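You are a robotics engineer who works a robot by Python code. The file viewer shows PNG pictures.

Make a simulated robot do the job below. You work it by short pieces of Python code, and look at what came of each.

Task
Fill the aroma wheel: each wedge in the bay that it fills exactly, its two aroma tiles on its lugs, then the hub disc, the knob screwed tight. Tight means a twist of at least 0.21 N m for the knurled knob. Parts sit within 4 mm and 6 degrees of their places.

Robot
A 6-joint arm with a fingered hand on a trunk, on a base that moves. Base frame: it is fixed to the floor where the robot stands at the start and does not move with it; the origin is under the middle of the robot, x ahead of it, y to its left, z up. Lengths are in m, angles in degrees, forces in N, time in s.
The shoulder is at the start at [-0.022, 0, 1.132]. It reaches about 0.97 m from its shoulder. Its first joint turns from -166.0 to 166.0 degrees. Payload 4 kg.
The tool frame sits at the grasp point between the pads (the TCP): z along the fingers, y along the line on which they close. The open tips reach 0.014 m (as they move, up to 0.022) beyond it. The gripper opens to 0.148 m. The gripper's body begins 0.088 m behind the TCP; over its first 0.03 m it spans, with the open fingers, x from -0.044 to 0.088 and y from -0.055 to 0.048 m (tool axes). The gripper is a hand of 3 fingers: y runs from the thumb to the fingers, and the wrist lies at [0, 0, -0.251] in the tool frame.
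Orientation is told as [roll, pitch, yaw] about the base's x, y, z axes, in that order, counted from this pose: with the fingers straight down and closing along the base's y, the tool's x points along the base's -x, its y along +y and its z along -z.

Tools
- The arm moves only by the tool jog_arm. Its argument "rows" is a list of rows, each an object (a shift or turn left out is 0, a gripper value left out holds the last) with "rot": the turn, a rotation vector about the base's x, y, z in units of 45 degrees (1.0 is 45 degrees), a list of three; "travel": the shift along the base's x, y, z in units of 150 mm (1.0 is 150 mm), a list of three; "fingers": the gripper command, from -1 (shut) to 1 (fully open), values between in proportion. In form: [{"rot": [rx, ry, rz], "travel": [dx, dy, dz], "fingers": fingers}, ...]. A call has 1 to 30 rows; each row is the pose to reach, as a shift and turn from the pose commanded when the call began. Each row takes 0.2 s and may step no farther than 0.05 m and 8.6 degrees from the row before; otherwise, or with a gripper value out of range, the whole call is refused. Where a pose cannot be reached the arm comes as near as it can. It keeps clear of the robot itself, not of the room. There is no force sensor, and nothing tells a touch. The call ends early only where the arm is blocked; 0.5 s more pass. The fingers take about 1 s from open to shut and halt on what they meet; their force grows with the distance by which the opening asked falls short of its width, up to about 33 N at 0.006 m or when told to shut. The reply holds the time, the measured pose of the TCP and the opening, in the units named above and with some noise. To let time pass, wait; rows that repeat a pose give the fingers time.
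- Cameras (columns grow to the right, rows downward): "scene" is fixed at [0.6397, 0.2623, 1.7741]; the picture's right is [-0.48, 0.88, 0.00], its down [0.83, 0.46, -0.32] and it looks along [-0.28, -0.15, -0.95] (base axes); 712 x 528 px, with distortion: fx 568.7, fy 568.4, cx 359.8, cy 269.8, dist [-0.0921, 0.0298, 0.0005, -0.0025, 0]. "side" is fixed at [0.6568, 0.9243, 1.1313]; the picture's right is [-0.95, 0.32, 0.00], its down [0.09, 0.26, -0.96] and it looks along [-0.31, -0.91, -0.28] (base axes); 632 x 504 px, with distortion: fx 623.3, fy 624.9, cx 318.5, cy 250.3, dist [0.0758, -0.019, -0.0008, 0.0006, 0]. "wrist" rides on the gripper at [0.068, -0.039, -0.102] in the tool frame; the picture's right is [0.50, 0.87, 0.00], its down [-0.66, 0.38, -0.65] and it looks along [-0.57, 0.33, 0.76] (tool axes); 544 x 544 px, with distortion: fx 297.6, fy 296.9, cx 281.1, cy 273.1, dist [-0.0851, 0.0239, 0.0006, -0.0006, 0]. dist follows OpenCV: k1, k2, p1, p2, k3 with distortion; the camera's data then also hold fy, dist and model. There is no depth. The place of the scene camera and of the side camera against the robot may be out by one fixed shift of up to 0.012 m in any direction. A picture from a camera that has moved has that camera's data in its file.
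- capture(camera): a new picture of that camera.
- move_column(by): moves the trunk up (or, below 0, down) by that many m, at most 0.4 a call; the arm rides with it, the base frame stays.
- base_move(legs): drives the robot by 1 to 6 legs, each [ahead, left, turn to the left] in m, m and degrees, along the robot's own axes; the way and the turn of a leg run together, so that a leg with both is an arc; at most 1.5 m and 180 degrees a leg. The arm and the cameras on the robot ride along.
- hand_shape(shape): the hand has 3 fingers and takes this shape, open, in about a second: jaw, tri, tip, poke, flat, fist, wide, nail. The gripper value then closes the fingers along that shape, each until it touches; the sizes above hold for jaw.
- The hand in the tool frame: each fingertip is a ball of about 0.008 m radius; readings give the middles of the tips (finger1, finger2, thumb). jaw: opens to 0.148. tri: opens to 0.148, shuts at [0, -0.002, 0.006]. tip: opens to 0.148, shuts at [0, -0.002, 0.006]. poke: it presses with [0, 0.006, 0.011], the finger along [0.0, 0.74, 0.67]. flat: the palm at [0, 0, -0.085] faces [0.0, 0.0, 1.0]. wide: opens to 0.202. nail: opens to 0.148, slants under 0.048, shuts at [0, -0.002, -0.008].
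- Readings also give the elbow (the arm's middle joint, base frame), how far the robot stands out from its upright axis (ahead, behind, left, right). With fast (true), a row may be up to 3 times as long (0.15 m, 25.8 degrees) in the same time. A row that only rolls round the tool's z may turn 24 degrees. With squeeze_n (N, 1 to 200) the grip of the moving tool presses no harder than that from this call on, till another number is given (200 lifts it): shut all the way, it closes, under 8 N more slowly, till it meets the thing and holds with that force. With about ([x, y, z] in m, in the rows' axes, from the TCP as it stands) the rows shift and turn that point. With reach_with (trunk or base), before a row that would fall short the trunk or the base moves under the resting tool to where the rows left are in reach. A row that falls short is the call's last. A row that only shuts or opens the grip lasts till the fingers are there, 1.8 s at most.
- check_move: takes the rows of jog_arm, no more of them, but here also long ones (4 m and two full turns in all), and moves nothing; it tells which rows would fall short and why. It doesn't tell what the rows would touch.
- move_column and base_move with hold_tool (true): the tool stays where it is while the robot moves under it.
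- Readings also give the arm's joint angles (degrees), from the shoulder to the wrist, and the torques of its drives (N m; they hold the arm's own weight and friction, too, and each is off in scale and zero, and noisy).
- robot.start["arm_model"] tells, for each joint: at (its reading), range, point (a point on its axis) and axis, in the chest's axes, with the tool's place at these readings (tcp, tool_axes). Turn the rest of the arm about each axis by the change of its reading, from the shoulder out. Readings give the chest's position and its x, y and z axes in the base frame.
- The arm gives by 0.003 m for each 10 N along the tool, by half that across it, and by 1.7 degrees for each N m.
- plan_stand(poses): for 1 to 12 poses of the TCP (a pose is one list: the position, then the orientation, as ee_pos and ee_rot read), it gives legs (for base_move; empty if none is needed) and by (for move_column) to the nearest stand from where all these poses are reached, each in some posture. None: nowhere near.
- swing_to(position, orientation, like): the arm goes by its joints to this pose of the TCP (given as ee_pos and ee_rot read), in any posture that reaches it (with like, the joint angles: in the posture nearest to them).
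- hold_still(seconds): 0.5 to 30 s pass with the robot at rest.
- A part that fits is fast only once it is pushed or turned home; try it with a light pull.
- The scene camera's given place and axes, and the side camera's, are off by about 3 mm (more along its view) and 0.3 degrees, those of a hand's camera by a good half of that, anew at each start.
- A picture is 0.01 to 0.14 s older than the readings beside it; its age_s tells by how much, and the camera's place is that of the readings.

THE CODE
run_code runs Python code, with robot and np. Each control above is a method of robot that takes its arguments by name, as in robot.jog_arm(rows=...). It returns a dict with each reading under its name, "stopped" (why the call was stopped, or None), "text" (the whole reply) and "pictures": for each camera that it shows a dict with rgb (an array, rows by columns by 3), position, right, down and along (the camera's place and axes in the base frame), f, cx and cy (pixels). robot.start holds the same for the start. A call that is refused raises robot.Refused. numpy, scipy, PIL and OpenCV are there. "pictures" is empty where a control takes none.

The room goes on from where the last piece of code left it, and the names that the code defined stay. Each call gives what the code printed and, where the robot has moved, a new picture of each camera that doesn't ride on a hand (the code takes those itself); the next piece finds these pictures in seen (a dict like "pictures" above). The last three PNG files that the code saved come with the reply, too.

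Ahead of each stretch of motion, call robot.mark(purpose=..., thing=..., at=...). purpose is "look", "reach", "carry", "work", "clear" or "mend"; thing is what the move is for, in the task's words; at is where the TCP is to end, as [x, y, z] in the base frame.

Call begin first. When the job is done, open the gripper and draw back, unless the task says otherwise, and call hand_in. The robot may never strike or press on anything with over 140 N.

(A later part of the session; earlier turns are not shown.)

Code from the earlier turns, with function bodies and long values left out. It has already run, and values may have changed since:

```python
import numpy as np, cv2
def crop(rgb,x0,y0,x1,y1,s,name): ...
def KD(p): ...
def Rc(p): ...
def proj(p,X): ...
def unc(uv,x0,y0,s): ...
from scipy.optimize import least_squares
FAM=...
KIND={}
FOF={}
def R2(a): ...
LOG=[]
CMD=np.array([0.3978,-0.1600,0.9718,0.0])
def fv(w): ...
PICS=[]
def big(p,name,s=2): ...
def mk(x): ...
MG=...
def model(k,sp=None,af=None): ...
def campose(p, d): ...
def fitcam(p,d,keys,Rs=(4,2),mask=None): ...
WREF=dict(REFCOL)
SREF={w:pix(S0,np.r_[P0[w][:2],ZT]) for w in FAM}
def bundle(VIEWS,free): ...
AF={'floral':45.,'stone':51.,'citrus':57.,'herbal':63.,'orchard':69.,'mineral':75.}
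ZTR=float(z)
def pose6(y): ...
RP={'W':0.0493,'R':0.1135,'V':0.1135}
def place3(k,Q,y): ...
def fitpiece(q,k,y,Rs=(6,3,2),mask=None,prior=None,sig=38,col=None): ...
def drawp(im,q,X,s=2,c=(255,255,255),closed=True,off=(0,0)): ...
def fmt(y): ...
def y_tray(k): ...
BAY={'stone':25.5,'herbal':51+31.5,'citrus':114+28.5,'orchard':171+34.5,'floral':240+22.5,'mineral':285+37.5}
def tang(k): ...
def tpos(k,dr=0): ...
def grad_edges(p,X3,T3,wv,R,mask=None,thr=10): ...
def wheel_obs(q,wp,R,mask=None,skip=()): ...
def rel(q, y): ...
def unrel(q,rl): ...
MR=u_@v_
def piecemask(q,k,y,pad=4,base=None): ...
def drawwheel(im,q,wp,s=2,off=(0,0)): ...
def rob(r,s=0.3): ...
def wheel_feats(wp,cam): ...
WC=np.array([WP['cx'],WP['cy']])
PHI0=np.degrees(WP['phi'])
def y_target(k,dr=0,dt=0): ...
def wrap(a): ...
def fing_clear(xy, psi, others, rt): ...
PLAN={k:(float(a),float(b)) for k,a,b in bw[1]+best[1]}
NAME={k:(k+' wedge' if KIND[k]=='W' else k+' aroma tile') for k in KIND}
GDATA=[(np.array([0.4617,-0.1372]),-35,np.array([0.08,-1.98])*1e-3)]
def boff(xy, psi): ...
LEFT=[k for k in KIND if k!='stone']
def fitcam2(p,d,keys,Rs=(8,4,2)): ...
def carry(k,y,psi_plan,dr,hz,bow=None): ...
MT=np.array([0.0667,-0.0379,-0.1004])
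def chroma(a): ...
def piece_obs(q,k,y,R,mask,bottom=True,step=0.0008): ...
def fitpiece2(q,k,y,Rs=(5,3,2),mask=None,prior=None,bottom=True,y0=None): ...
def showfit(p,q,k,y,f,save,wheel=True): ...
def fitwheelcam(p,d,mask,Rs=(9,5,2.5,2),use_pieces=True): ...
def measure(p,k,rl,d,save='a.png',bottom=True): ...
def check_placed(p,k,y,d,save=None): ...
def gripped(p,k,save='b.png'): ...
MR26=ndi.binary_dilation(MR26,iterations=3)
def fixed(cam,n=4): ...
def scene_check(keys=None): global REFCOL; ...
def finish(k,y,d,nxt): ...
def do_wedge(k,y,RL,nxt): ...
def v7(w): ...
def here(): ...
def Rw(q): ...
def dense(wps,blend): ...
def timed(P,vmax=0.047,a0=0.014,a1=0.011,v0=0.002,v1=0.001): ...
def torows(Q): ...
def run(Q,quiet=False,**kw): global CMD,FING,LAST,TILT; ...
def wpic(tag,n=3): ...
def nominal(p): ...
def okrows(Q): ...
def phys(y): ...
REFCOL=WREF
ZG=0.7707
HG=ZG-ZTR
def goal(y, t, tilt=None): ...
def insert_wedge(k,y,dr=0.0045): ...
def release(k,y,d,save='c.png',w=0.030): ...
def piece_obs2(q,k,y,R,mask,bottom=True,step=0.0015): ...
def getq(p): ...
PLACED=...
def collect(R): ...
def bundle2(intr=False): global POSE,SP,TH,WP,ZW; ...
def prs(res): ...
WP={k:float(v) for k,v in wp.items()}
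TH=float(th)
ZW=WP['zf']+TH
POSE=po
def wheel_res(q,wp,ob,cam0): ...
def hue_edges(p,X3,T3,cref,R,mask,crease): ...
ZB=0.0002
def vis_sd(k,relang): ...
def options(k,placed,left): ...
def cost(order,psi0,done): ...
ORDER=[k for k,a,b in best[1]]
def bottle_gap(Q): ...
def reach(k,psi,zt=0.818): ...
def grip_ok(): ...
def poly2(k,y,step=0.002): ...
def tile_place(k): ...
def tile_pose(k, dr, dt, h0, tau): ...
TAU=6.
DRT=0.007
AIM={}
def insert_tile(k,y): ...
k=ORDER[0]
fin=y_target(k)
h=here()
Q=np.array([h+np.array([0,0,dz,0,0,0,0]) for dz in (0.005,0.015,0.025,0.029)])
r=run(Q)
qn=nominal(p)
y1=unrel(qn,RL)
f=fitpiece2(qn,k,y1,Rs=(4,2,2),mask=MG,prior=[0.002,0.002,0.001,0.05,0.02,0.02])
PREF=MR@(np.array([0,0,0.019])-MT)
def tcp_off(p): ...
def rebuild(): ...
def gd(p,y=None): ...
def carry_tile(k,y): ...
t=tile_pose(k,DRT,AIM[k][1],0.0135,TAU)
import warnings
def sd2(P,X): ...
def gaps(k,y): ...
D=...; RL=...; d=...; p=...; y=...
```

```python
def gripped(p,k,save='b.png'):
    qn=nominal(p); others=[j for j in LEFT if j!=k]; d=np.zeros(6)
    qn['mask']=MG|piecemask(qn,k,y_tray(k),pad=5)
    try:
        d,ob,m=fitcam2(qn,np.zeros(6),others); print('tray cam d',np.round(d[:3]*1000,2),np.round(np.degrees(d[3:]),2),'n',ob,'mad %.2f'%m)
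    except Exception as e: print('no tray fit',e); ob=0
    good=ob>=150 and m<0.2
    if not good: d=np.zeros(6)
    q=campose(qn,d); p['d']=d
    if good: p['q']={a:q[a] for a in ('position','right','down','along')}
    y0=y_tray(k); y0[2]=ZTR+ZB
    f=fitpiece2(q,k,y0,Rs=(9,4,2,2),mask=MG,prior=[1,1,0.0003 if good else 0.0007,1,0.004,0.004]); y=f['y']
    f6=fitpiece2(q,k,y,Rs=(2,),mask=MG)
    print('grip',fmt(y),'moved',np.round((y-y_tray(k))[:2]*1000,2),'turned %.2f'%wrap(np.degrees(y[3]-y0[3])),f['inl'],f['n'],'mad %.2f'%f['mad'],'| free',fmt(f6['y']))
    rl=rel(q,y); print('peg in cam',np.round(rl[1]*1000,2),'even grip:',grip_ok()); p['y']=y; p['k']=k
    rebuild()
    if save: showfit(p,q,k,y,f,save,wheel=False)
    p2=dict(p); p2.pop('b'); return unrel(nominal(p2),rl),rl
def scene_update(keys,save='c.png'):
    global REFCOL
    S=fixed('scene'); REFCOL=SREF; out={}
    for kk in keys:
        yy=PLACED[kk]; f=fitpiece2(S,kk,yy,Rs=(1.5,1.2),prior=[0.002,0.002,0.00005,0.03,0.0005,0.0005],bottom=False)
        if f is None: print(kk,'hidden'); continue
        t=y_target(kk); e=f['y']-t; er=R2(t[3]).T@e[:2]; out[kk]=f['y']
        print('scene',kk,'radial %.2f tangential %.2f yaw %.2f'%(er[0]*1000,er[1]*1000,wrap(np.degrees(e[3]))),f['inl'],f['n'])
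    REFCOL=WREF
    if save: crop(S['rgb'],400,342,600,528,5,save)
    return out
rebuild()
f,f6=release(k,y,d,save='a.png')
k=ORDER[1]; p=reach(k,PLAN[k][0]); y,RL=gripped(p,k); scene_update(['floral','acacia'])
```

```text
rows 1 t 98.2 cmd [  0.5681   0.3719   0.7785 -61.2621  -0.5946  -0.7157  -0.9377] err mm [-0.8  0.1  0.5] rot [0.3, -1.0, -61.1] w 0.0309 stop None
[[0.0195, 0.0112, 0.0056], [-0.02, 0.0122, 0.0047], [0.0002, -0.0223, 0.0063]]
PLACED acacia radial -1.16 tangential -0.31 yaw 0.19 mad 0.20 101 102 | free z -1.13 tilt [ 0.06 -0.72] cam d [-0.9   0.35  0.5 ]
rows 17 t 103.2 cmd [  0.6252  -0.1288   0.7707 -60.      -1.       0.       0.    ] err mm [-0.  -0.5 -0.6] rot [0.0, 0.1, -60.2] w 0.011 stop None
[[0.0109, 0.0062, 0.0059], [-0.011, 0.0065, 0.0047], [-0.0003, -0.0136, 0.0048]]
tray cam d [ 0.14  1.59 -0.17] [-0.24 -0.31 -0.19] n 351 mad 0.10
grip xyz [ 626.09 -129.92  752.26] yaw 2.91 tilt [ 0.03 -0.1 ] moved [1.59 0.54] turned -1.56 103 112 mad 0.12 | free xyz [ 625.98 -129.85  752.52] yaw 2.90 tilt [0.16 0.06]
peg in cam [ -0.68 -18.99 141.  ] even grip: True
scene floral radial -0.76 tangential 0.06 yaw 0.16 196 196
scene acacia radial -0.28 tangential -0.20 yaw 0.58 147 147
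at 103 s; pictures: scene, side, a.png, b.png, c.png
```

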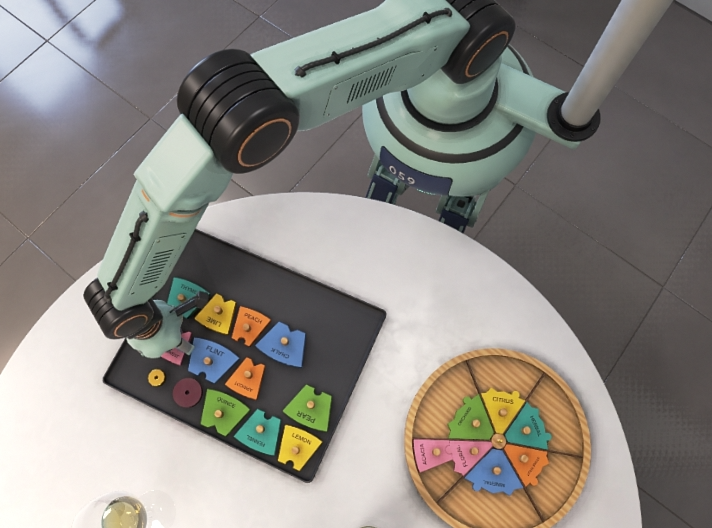

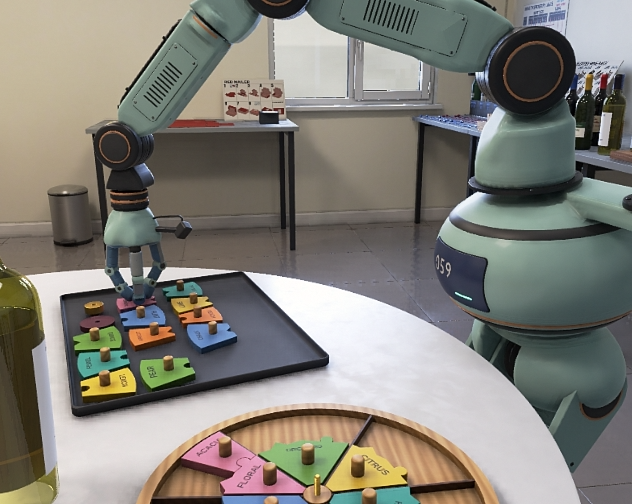

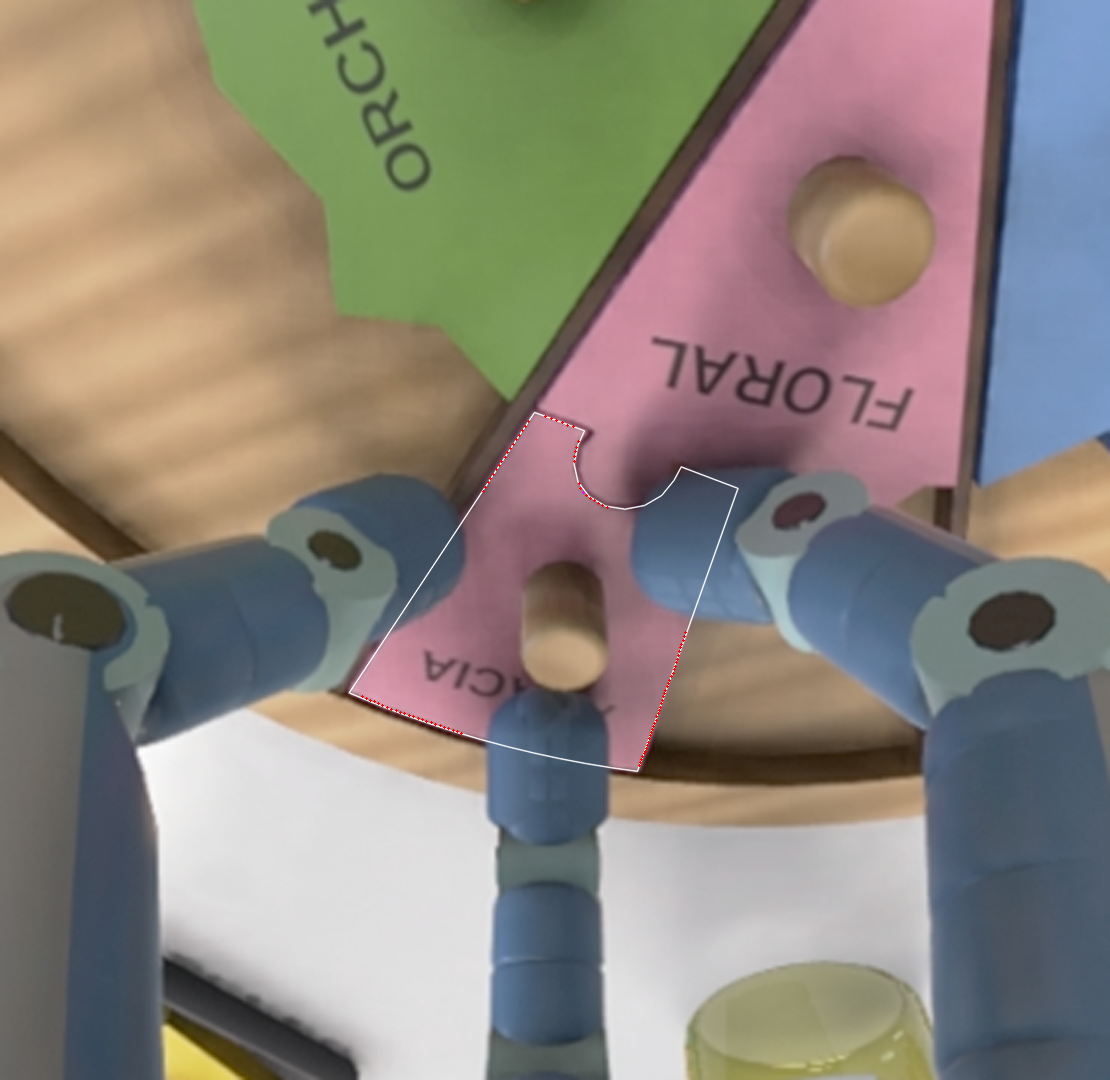

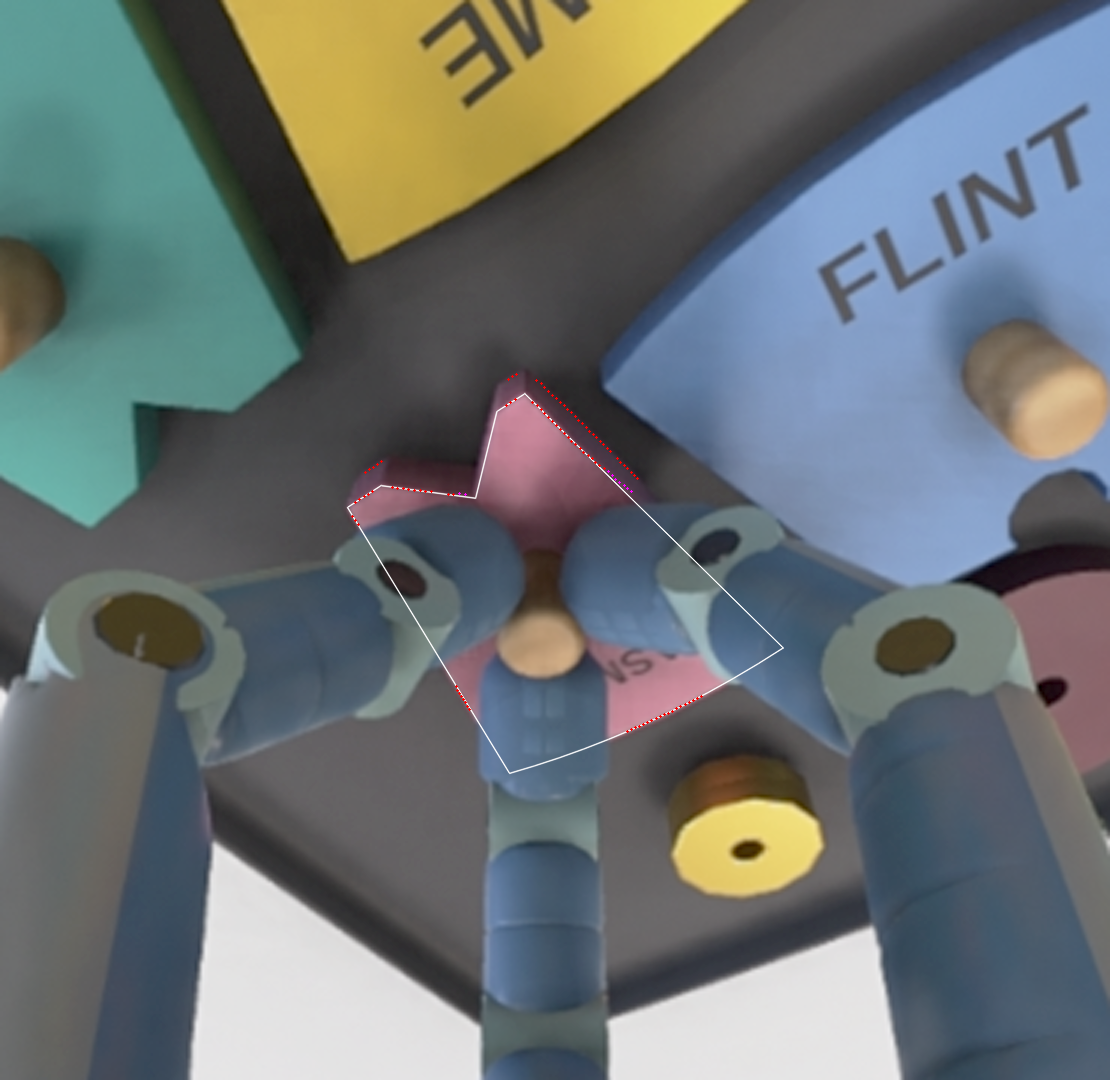

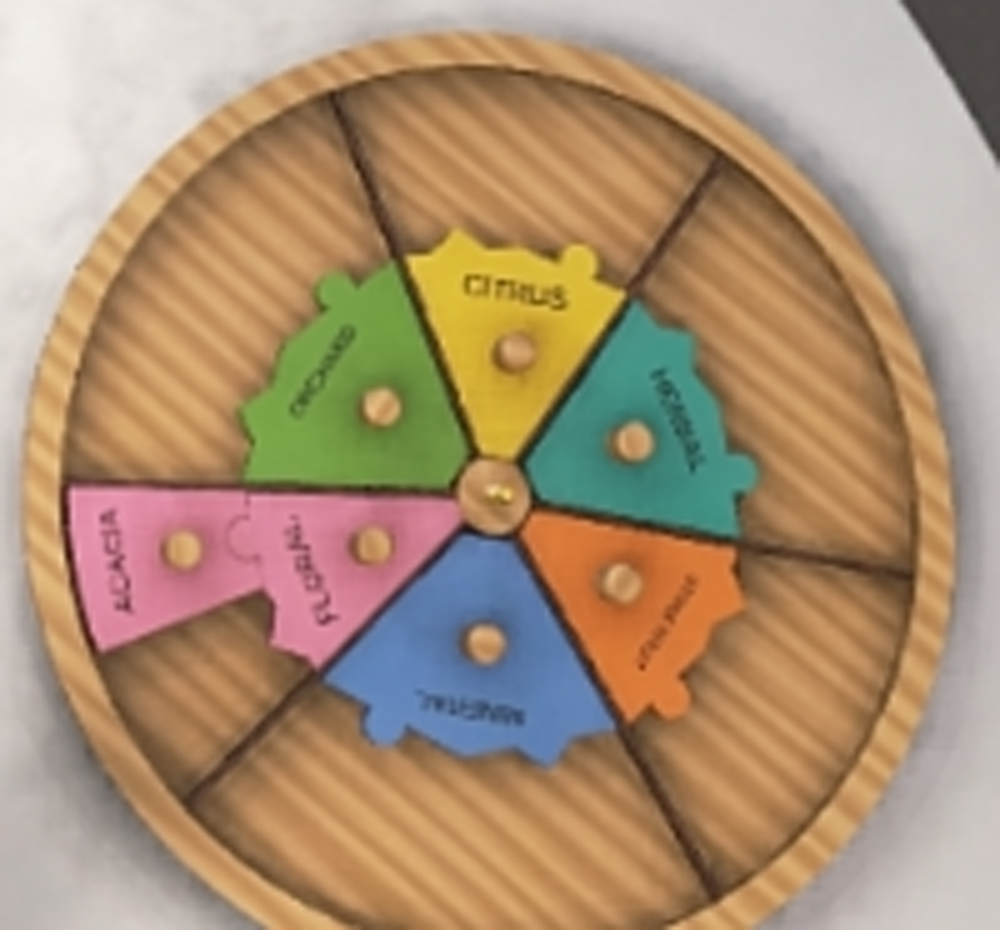

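```python
def do_tile(k,y,RL):
    p=carry_tile(k,y); y,RL,d,q=measure(p,k,RL,np.zeros(6)); rebuild()
    t=tile_pose(k,DRT,AIM[k][1],0.0135,TAU); e=y-t; print('vs hover aim',np.round(e[:3]*1000,2),np.round(wrap(np.degrees(e[3:])),2))
    print('finger gap mm %.1f'%(fing_clear(tpos(k),CMD[3],[(v[:2],0.0065) for v in PLACED.values()],0.023)*1000))
    if np.linalg.norm(e[:3])>0.0045 or np.abs(wrap(np.degrees(e[3:]))).max()>3.5: print('CHECK'); return p,y,RL,d,False
    p=insert_tile(k,y); y,RL,d,q=measure(p,k,RL,d,bottom=False,save='b.png')
    e=y-y_target(k)
    return p,y,RL,d,(e[2]<0.0022 and np.abs(y[4:]).max()<0.035 and np.linalg.norm(e[:2])<0.003)
p,y,RL,d,ok=do_tile(k,y,RL); print(ok)
D=fixed('side'); crop(D['rgb'],130,384,330,504,6,'c.png')
```

```text
aim jasmine dr -0.90 dt 0.00 {'wedge': 0.88, 'mate': 0.48, 'rib': 0.57, 'rim': 2.26}
rows 17 t 107.1 cmd [  0.6055   0.4034   0.7954 -93.2981  -1.      -3.3573  -5.2154] err mm [0.1 1.5 0.5] rot [5.1, -3.0, -93.3] w 0.0 stop None
[[0.0055, 0.0028, 0.0069], [-0.0063, 0.0033, 0.0068], [-0.0001, -0.0068, 0.0069]] bottle gap 0.052
Traceback (most recent call last):
  File "code53", line 10, in <module>
    p,y,RL,d,ok=do_tile(k,y,RL); print(ok)
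                ~~~~~~~^^^^^^^^
  File "code53", line 3, in do_tile
    p=carry_tile(k,y); y,RL,d,q=measure(p,k,RL,np.zeros(6)); rebuild()
                                ~~~~~~~^^^^^^^^^^^^^^^^^^^^
  File "code27", line 91, in measure
    f=fitpiece2(qn,k,y,Rs=(5,3,2),mask=MG,prior=[0.002,0.002,0.0004,0.05,0.007,0.007],bottom=bottom); rl2=rel(qn,f['y'])
                                                                                                                 ~^^^^^
TypeError: 'NoneType' object is not subscriptable
at 107 s; pictures: scene, side
```

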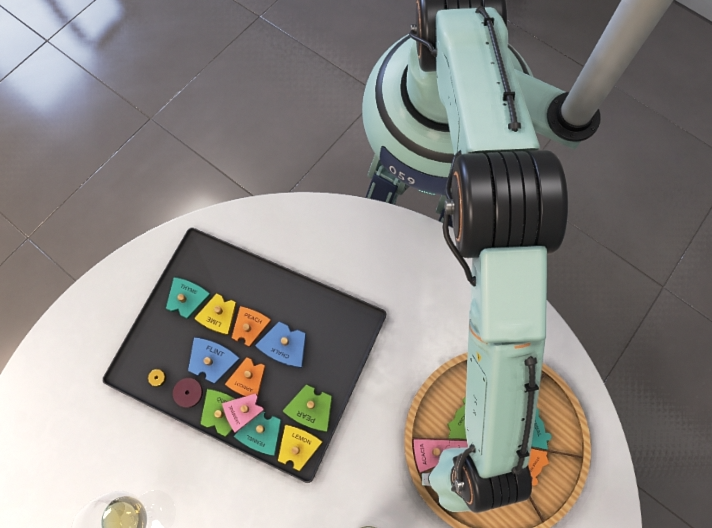

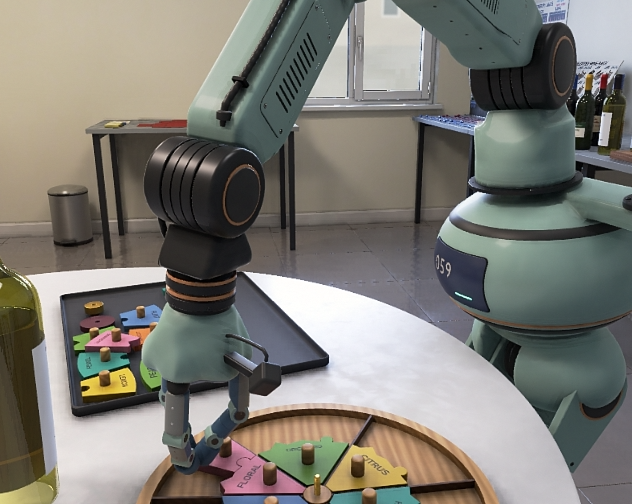

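```python
for i in range(1,len(LOG)):
    a,b=LOG[i-1],LOG[i]
    if 'cmd' not in a or 'cmd' not in b: continue
    h=v7(a['cmd']); G=v7(b['cmd'])
    if np.linalg.norm(G[:2]-h[:2])>0.2 and G[1]>h[1] and b['grip_width']<0.025:
        h[4]=-1; G[4]=-1
        if len(b['cmd'])==7 and abs(G[5])+abs(G[6])>1:
            zt=max(ZG+0.058,G[2]+0.030); Q=timed(dense([h,np.r_[h[:2],zt,h[3:]],np.r_[G[:2],zt,G[3:]],G],[(zt-ZG-0.029,0.07),(0.05,zt-G[2]-0.005)]))
        else:
            zt=h[2]+0.060; Q=timed(dense([h,np.r_[h[:2],zt,h[3:]],np.r_[G[:2],zt,G[3:]],G],[(0.030,0.07),(0.05,min(0.03,zt-G[2]-0.006))]))
        fs=np.clip(Q[:,4],-1,1); print(np.round(h[:2],3),'w after',b['grip_width'],len(Q),'rows not exactly shut:',[(j,float(v+1),round(float(Q[j,1]),3)) for j,v in enumerate(fs) if v!=-1],'dt',round(b['time']-a['time'],2))
S=fixed('scene',6); crop(S['rgb'],175,345,315,475,8,'a.png')
D=fixed('side',6); crop(D['rgb'],60,300,170,400,10,'b.png')
big(PICS[-1],'c.png')
```

```text
[ 0.462 -0.137] w after 0.0075 20 rows not exactly shut: [(16, 1.1102230246251565e-16, 0.488)] dt 4.5
[ 0.449 -0.003] w after 0.0205 26 rows not exactly shut: [(1, 1.1102230246251565e-16, -0.003)] dt 5.6
[0.533 0.135] w after 0.0104 15 rows not exactly shut: [] dt 3.4
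[0.437 0.145] w after 0.0107 13 rows not exactly shut: [] dt 3.1
[ 0.462 -0.07 ] w after 0.0101 18 rows not exactly shut: [] dt 4.1
[0.447 0.074] w after 0.0 26 rows not exactly shut: [] dt 5.7
[0.506 0.264] w after 0.0107 15 rows not exactly shut: [] dt 3.5
[0.616 0.078] w after 0.0101 20 rows not exactly shut: [] dt 4.4
[ 0.625 -0.129] w after 0.0 17 rows not exactly shut: [(13, 2.220446049250313e-16, 0.375)] dt 3.9
at 107 s; pictures: a.png, b.png, c.png
```

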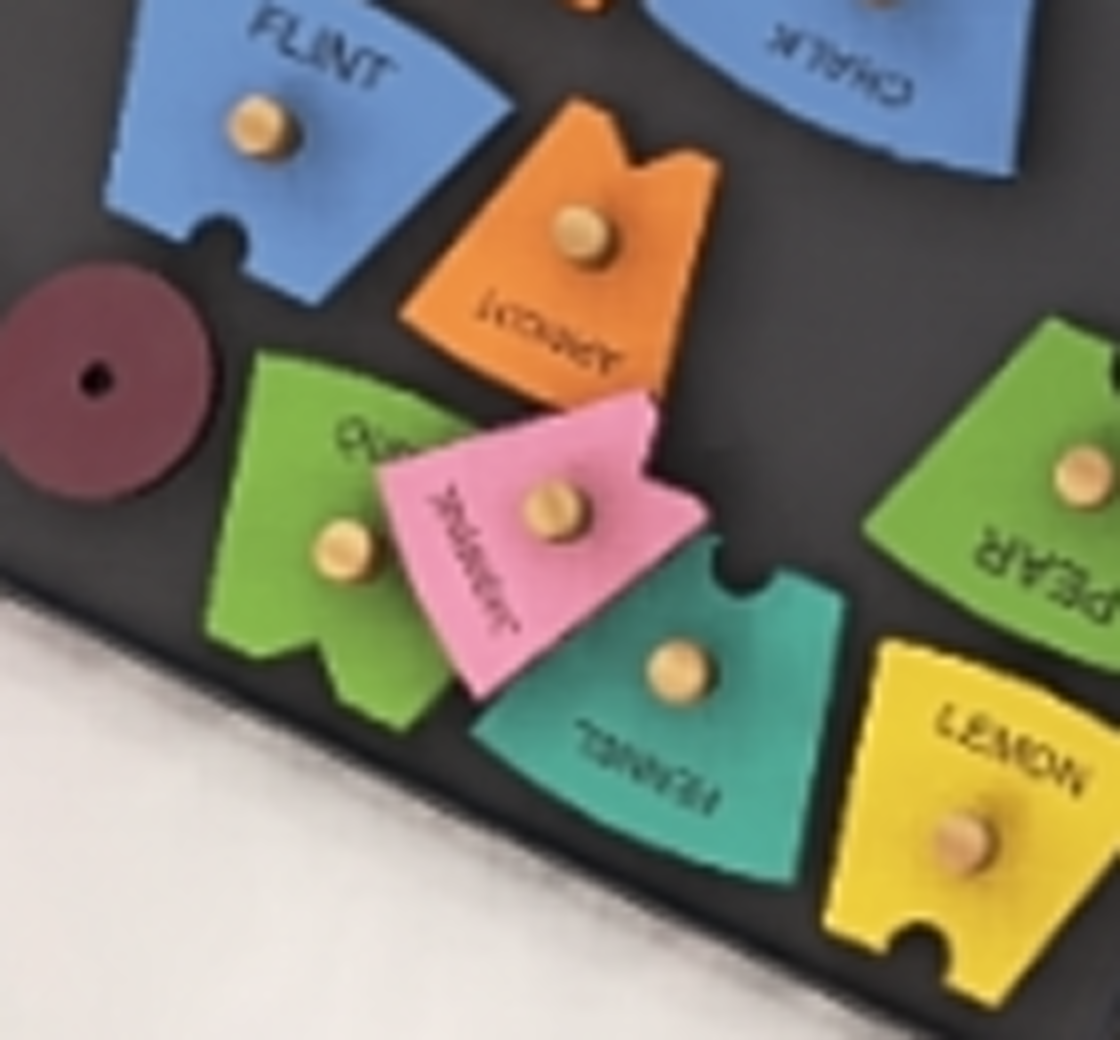

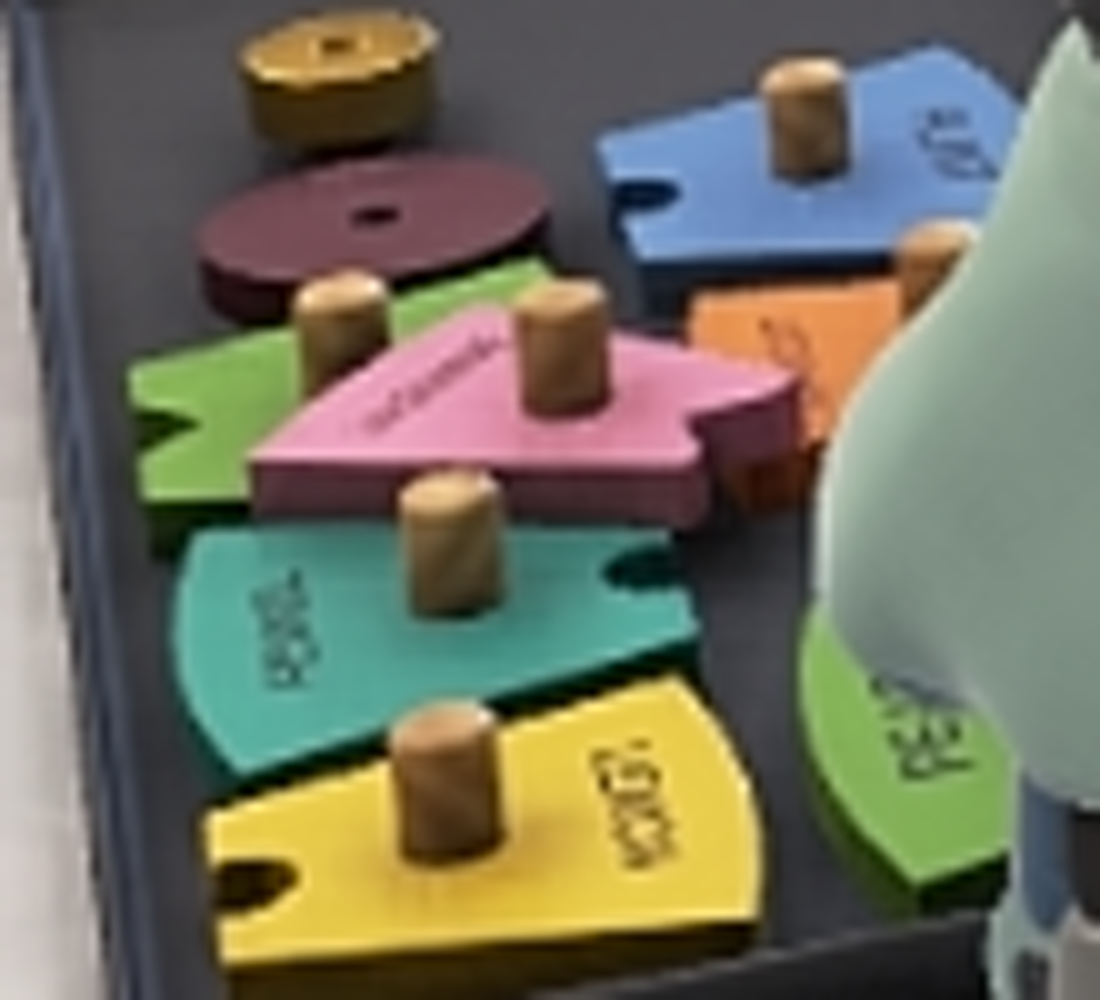

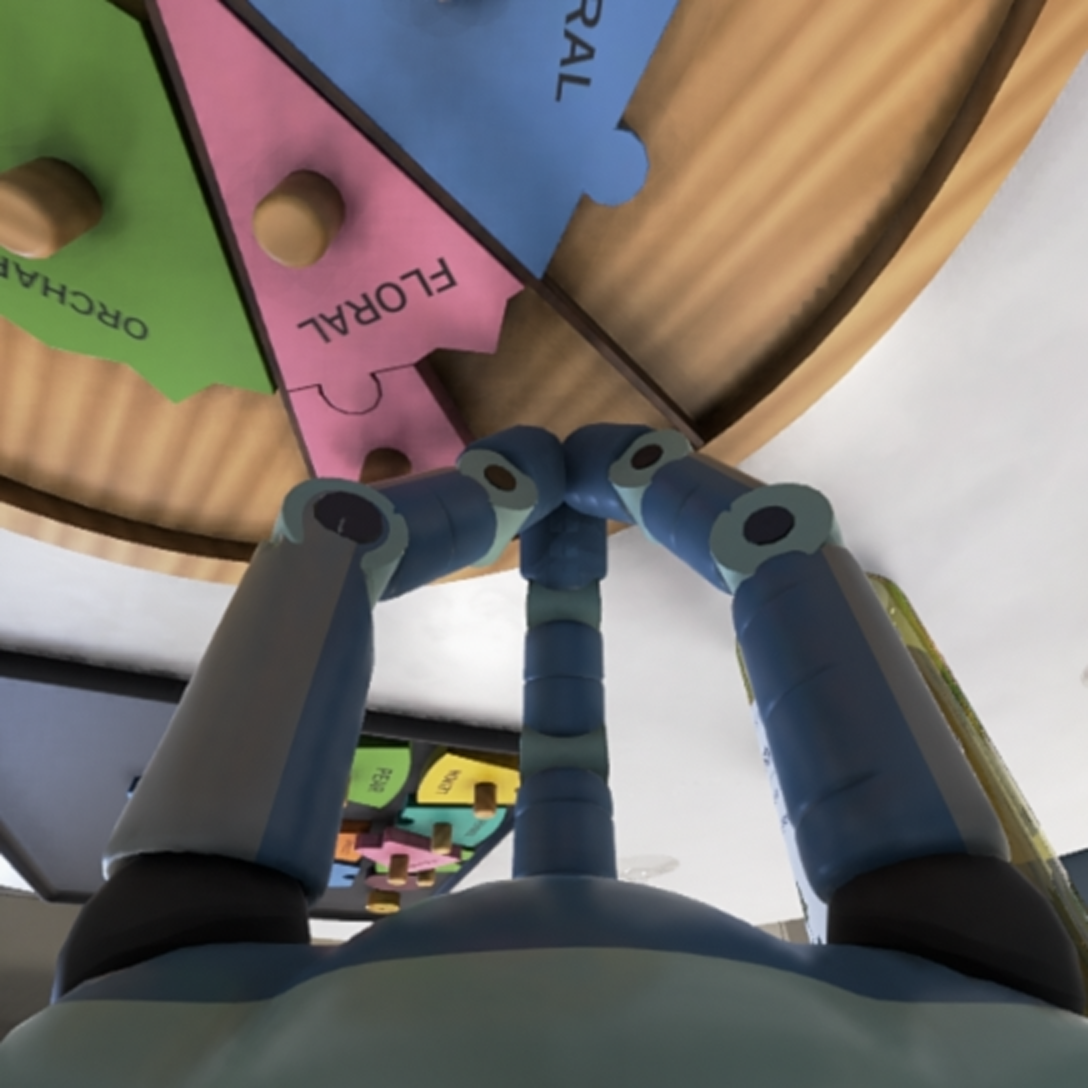

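```python
k='jasmine'
pts=unc(np.array([(649,390),(378,468),(481,699),(709,517),(643,472)]),175,345,8); P=model(k)
L=np.c_[P[[0,1,12,13,15]]-[RP['V'],0],np.zeros(5)]; print(np.round(L*1000,1))
r=least_squares(lambda x:(proj(S,L@pose6(np.r_[x[:2],ZTR+TH,x[2],0,0]).T+np.r_[x[:2],ZTR+TH])-pts).ravel(),[0.66,0.04,-0.7],x_scale=[1e-3,1e-3,.02]); print(r.x,np.round(r.fun,2))
y=np.r_[r.x[:2],ZTR+TH,r.x[2],0,0]
for it in range(3):
    REFCOL=SREF; o1=piece_obs(S,k,y,1.5,None,bottom=False); REFCOL=WREF; o2=piece_obs(D,k,y,1.5,None,bottom=False)
    rr=least_squares(lambda y:np.r_[rob(((proj(S,o1[0]@pose6(y).T+y[:3])-o1[1])*o1[2]).sum(1)),rob(((proj(D,o2[0]@pose6(y).T+y[:3])-o2[1])*o2[2]).sum(1))],y,x_scale=[1e-3]*3+[.02]*3); y=rr.x
print(fmt(y),len(o1[0]),len(o2[0]),'expected z',ZTR+TH); YJ=y.copy()
REFCOL=SREF
for kk in LEFT:
    f=fitpiece2(S,kk,y_tray(kk),Rs=(2,1.5),prior=[0.003,0.003,0.00005,0.05,0.0005,0.0005],bottom=False); e=f['y']-y_tray(kk)
    print(kk,np.round(e[:2]*1000,2),round(np.degrees(e[3]),2),f['inl'],f['n'])
REFCOL=WREF
```

```text
[[-26.8 -16.9   0. ]
 [ 33.2 -28.8   0. ]
 [ 33.5  27.    0. ]
 [-26.8  15.    0. ]
 [-17.5   0.    0. ]]
[ 0.6666  0.0487 -0.5823] [-0.18 -0.31  0.13 -0.12  0.18 -0.1   0.02  0.04 -0.15  0.49]
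xyz [667.07  48.74 762.28] yaw -33.89 tilt [0.21 0.12] 151 230 expected z 0.7611362285426123
peach [0.15 0.26] 0.05 165 165
apricot [-0.44  0.34] 0.05 154 160
lemon [0.01 0.24] -0.1 214 214
lime [-0.2   0.06] -0.03 137 137
fennel [-0.52  0.41] 0.01 164 185
thyme [0.08 0.27] 0.05 185 185
pear [-0.1  -0.12] 0.01 320 320
quince [0.01 0.33] 0.09 180 180
flint [0.02 0.24] -0.11 251 251
chalk [0.11 0.23] -0.25 180 180
at 107 s; pictures: none, as the robot has not moved
```

```python
POSE['jasmine']=np.r_[np.array([0.6668,0.0486])-R2(np.radians(-33.7))@[RP['V'],0],np.radians(-33.7)]
ZOV={'jasmine':TH+0.0003}
def y_tray(k):
    x=POSE[k]; return np.r_[x[:2]+R2(x[2])@[RP[KIND[k]],0],ZTR+ZOV.get(k,0),x[2],0,0]
GW=fv(0.007); SQ=6
def reach(k,psi,zt=0.816,purpose='reach'):
    yk=y_tray(k); pk=yk[:2]; g=pk-boff(pk,psi); h=here(); w=fv(0.032); zg=yk[2]+HG; zt=max(zt,h[2]+0.022)
    Q=timed(dense([h,[h[0],h[1],zt,h[3],h[4]],[g[0],g[1],zg+0.04,psi,w],[g[0],g[1],zg,psi,w]],[(max(zt-h[2]-0.016,0.012),0.06),(0.06,0.021)]))
    Q[:,4]=np.where(np.arange(len(Q))>=3,w,h[4]) if h[4]>fv(0.02) else w
    if abs(h[4]-w)<0.045: Q[:,4]=h[4]
    Q=np.r_[Q,[Q[-1]]]; Q[-1,4]=GW; okrows(Q); assert bottle_gap(Q)>0.02,bottle_gap(Q)
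    robot.mark(purpose=purpose,thing=NAME[k],at=[float(g[0]),float(g[1]),float(zg)])
    r=run(Q,squeeze_n=SQ); print(r['fingertips'])
    return wpic('grip '+k)
def gripped(p,k,save='b.png'):
    qn=nominal(p); others=[j for j in LEFT if j!=k]; d=np.zeros(6)
    qn['mask']=MG|piecemask(qn,k,y_tray(k),pad=5)
    try:
        d,ob,m=fitcam2(qn,np.zeros(6),others); print('tray cam d',np.round(d[:3]*1000,2),np.round(np.degrees(d[3:]),2),'n',ob,'mad %.2f'%m)
    except Exception as e: print('no tray fit',e); ob=0
    good=ob>=150 and m<0.2
    if not good: d=np.zeros(6)
    q=campose(qn,d); p['d']=d
    if good: p['q']={a:q[a] for a in ('position','right','down','along')}
    y0=y_tray(k); y0[2]+=ZB
    f=fitpiece2(q,k,y0,Rs=(9,4,2,2),mask=MG,prior=[1,1,0.0003 if good else 0.0007,1,0.004,0.004]); y=f['y']
    f6=fitpiece2(q,k,y,Rs=(2,),mask=MG)
    print('grip',fmt(y),'moved',np.round((y-y_tray(k))[:2]*1000,2),'turned %.2f'%wrap(np.degrees(y[3]-y0[3])),f['inl'],f['n'],'mad %.2f'%f['mad'],'| free',fmt(f6['y']))
    rl=rel(q,y); print('peg in cam',np.round(rl[1]*1000,2),'even grip:',grip_ok()); p['y']=y; p['k']=k
    rebuild()
    if save: showfit(p,q,k,y,f,save,wheel=False)
    p2=dict(p); p2.pop('b'); return unrel(nominal(p2),rl),rl
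_tr=torows
def torows(Q):
    rows=_tr(Q)
    for r_ in rows: r_['fingers']=round(r_['fingers'],5)
    return rows
p=reach(k,-96.7,purpose='mend'); y,RL=gripped(p,k)
D=fixed('side',4); crop(D['rgb'],60,280,170,380,10,'a.png')
```

```text
rows 14 t 110.8 cmd [  0.6669   0.0486   0.7805 -96.7     -0.9054   0.       0.    ] err mm [-1.2 -0.5 -1.7] rot [-0.3, 0.0, -96.4] w 0.0163 stop None
[[0.0089, 0.0052, 0.0036], [-0.0112, 0.0077, 0.0052], [0.0004, -0.0157, 0.0052]]
tray cam d [ 0.42  1.59 -0.56] [-0.19  0.23  0.3 ] n 546 mad 0.12
grip xyz [666.31  44.87 761.6 ] yaw -32.64 tilt [-0.05  0.05] moved [-0.49 -3.73] turned 1.06 25 50 mad 0.61 | free xyz [665.55  41.19 753.35] yaw -30.34 tilt [ -8.13 -10.62]
peg in cam [ -3.62 -16.22 142.94] even grip: False
at 111 s; pictures: scene, side, b.png, a.png
```

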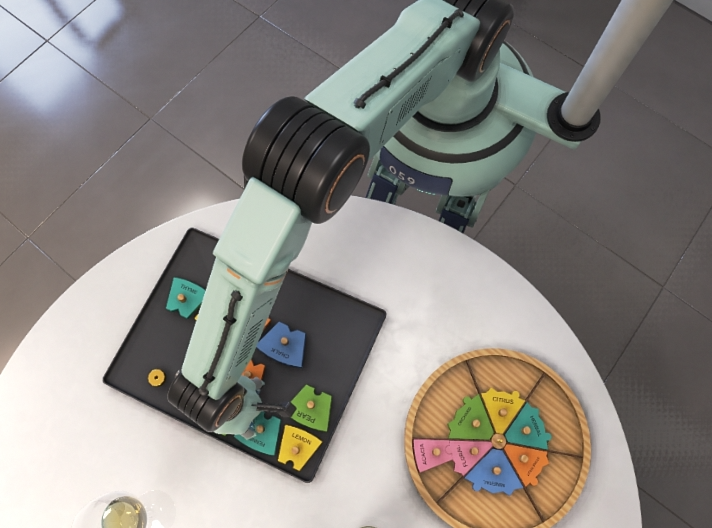

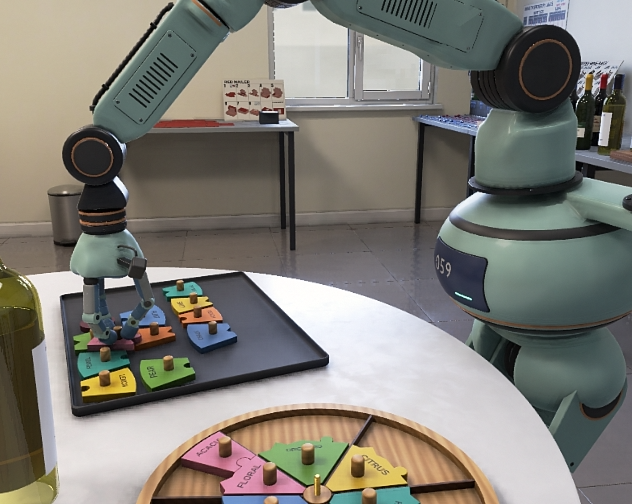

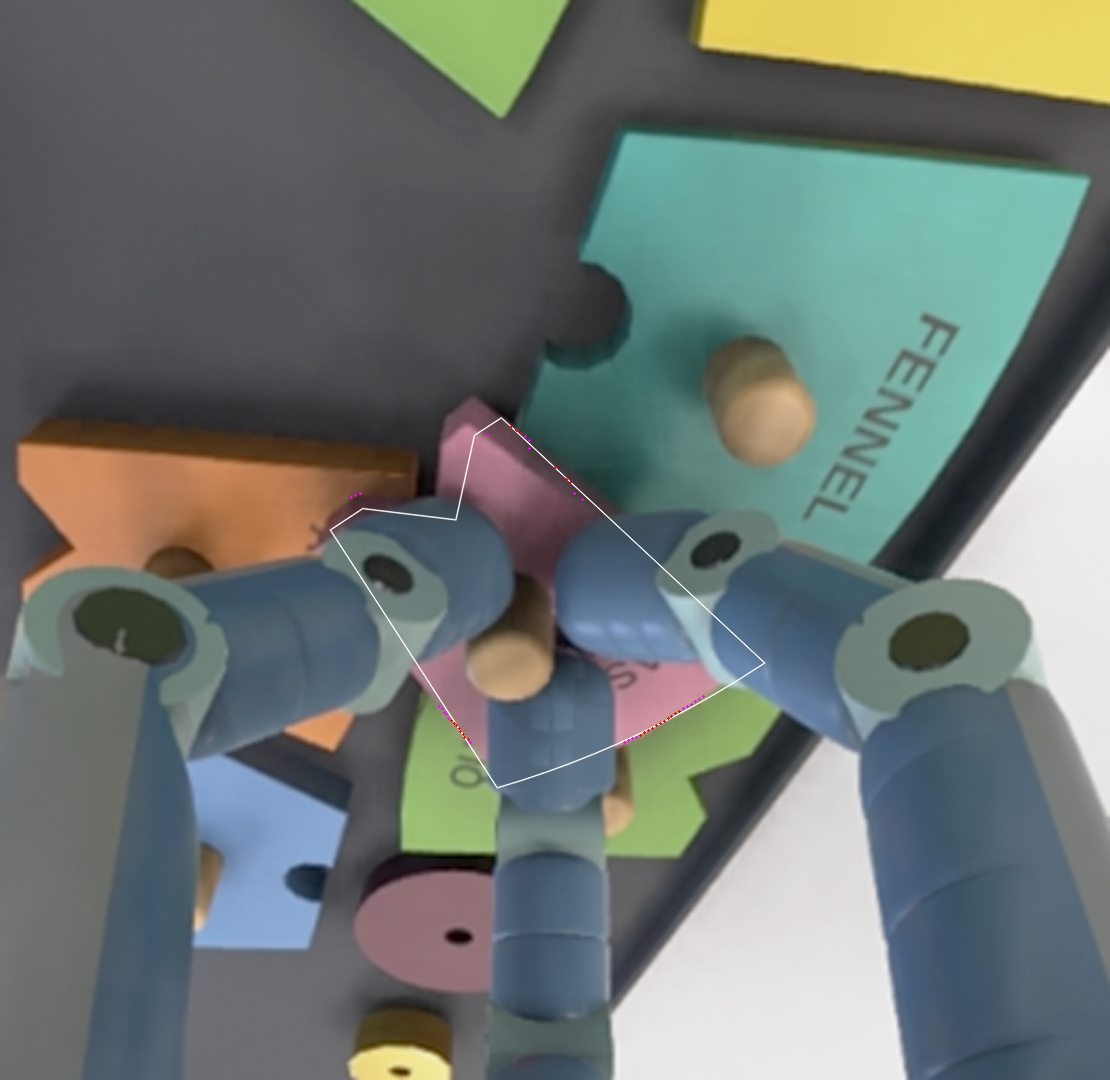

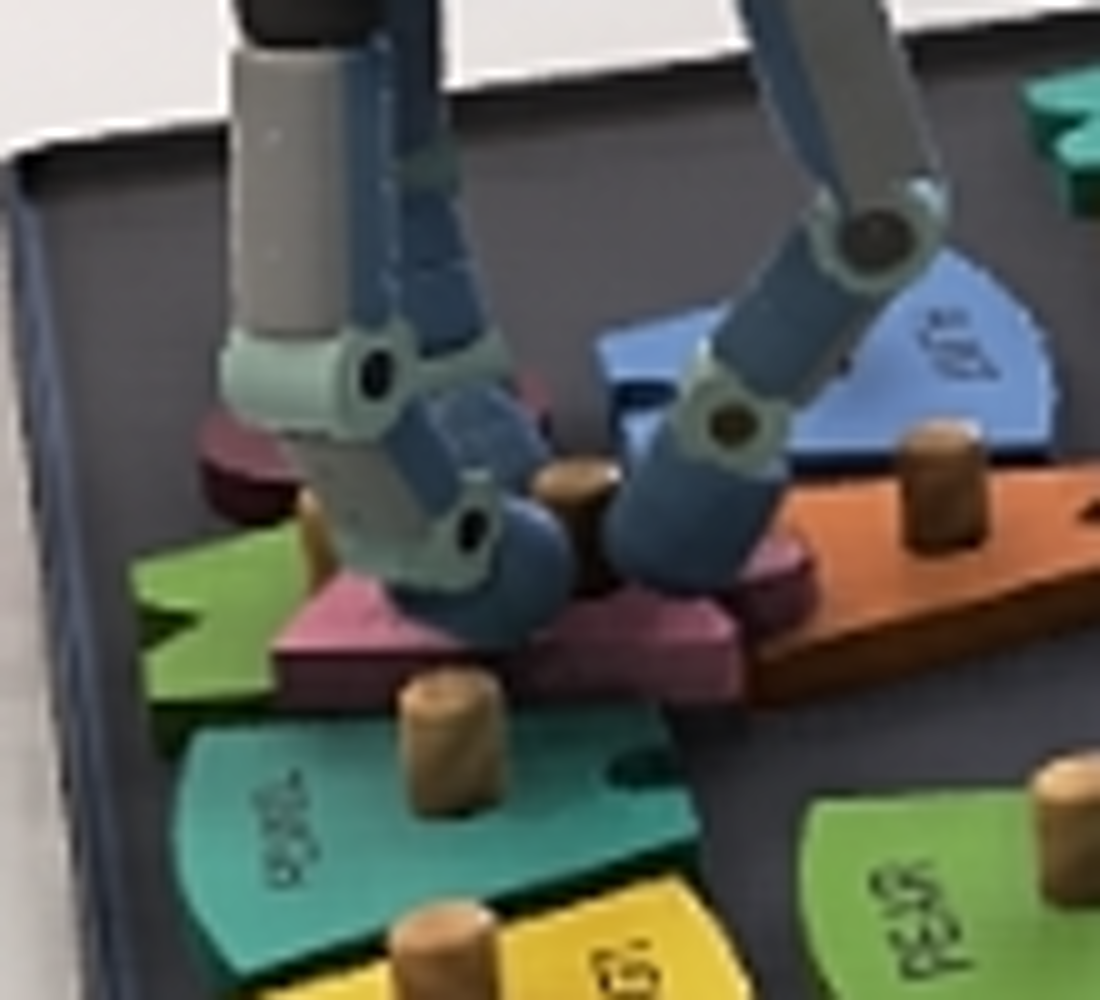

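```python
G=here(); G[4]=fv(0.028); G[2]+=0.002
r=run([G]); print(r['fingertips'])
p=wpic('open jasmine'); qn=nominal(p); qn['mask']=MR26|piecemask(qn,k,y_tray(k),pad=12)
d,ob,m=fitcam2(qn,np.zeros(6),[j for j in LEFT if j!=k]); q=campose(qn,d); print(d[:3]*1000,ob,m)
y0=y_tray(k)+np.array([-0.004,-0.004,0,0,0,0])
best=None
for dx in (-0.004,0,0.003):
  for dy in (-0.003,0,0.003):
    for da in (-0.1,0,0.1):
      f=fitpiece2(q,k,y0+[dx,dy,0,da,0,0],Rs=(8,4,2),mask=MR26,prior=[1,1,0.0004,1,0.004,0.004])
      if f and (best is None or f['inl']>best['inl']): best=f
f=best; y=f['y']; print(fmt(y),f['inl'],f['n'],rel(q,y)[1]*1000); showfit(p,q,k,y,f,'a.png',False)
print(fmt(fitpiece2(q,k,y,Rs=(2,2),mask=MR26)['y']))
```

```text
rows 1 t 111.5 cmd [  0.6669   0.0486   0.7825 -96.7     -0.6216   0.       0.    ] err mm [-0.6  1.2 -1.4] rot [-0.3, 0.0, -96.4] w 0.0223 stop None
[[0.012, 0.0074, 0.0034], [-0.0147, 0.0081, 0.0054], [0.0006, -0.0184, 0.0046]]
[ 0.2878  1.1771 -0.5828] 536 0.11643740755337795
xyz [663.97  43.74 761.92] yaw -25.84 tilt [ 0.04 -0.08] 112 112 [ -6.1627 -17.2071 144.2562]
xyz [663.92  44.   762.38] yaw -25.82 tilt [0.41 0.19]
at 111 s; pictures: scene, side, a.png
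```

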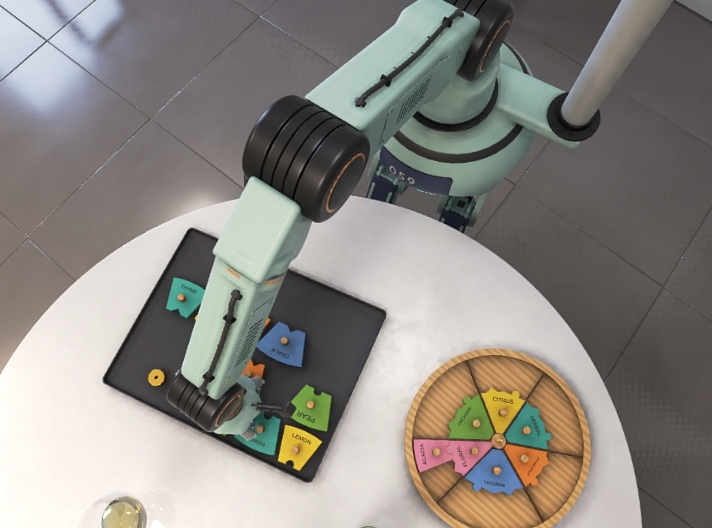

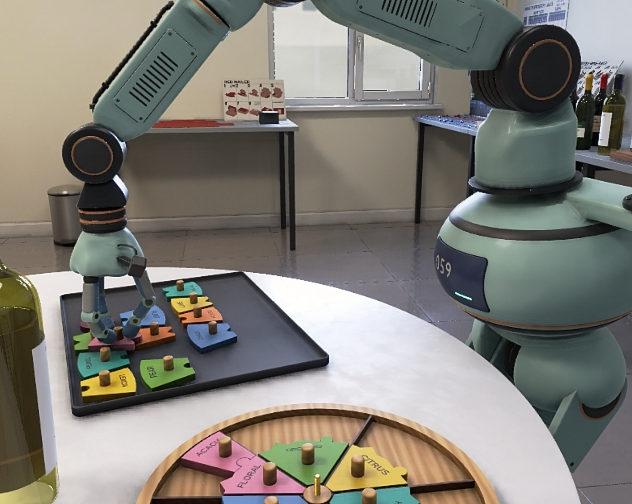

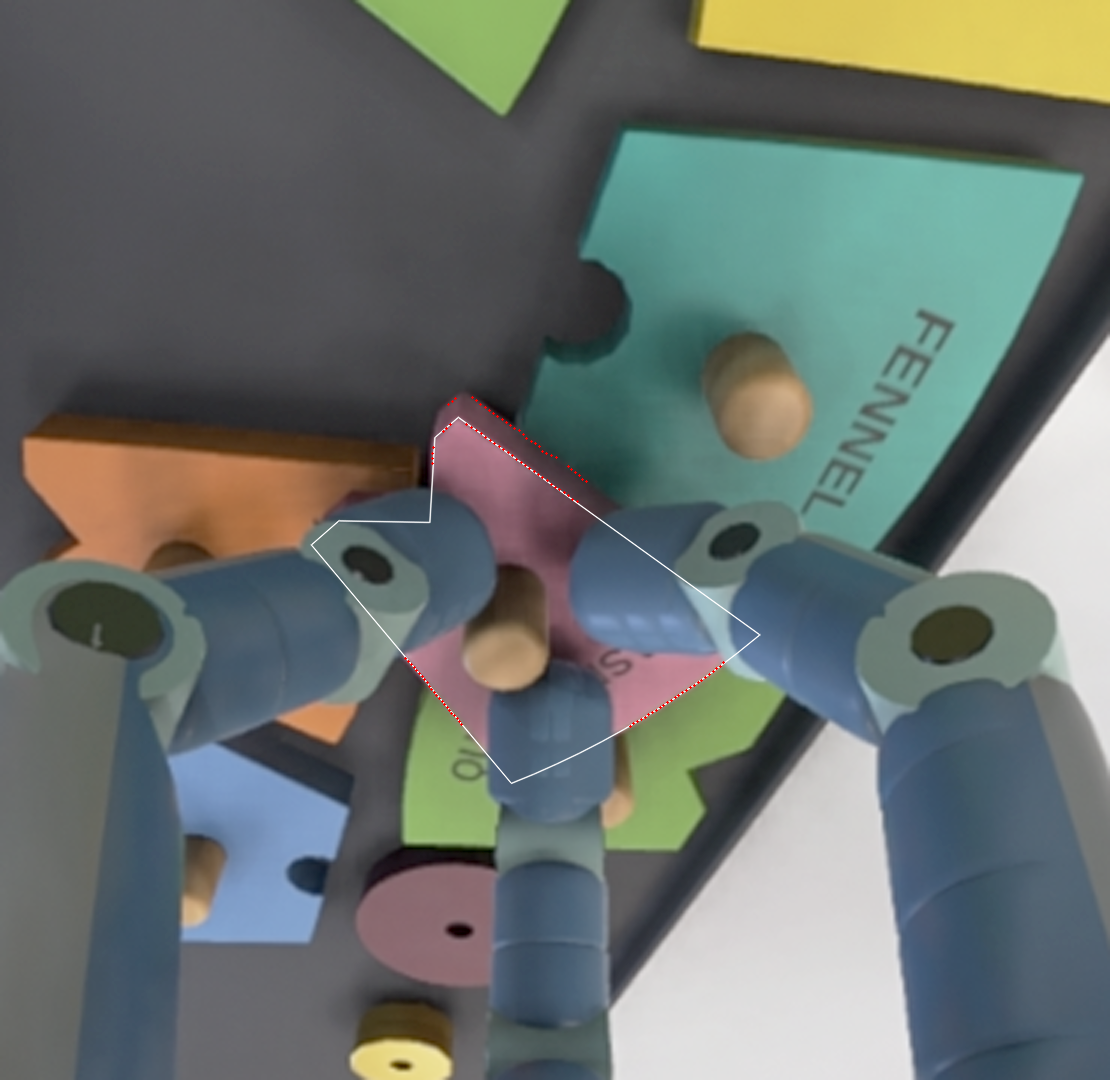

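```python
ZG=0.7720; HG=ZG-ZTR
p['q']={a:q[a] for a in ('position','right','down','along')}
off=tcp_off(p); print(off*1000)
POSE['jasmine']=np.r_[y[:2]-R2(y[3])@[RP['V'],0],y[3]]; ZOV['jasmine']=y[2]-ZTR
G=here(); G[:3]=y[:3]+[0,0,HG]-off*[0.7,0.7,0.5]-np.r_[boff(y[:2],G[3])*0.3,0]; G[3]=np.degrees(y[3])-63-4; G[4]=fv(0.034); print((G-here()))
G1=(G+here())/2; G1[4]=G[4]; G2=G.copy(); G2[4]=GW
r=run([G1,G,G,G2]); print(r['fingertips'])
p=wpic('grip jasmine'); y,RL=gripped(p,k)
```

```text
[ 0.1053  1.3187 -0.4942]
[-0.003  -0.0059  0.      3.8611  0.0811  0.      0.    ]
rows 4 t 113.4 cmd [  0.6639   0.0427   0.7825 -92.8389  -0.9054   0.       0.    ] err mm [ 0.3  0.4 -1.7] rot [-0.2, 0.0, -92.8] w 0.0123 stop None
[[0.0089, 0.0062, 0.0047], [-0.0108, 0.0059, 0.0051], [0.0007, -0.0125, 0.0051]]
tray cam d [ 0.21  1.56 -0.07] [-0.22  0.19  0.07] n 591 mad 0.11
grip xyz [664.13  43.04 762.24] yaw -27.82 tilt [0.15 0.05] moved [ 0.16 -0.7 ] turned -1.98 102 120 mad 0.24 | free xyz [664.03  43.35 763.03] yaw -27.90 tilt [0.97 0.54]
peg in cam [ -0.97 -19.92 142.27] even grip: True
at 113 s; pictures: scene, side, b.png
```

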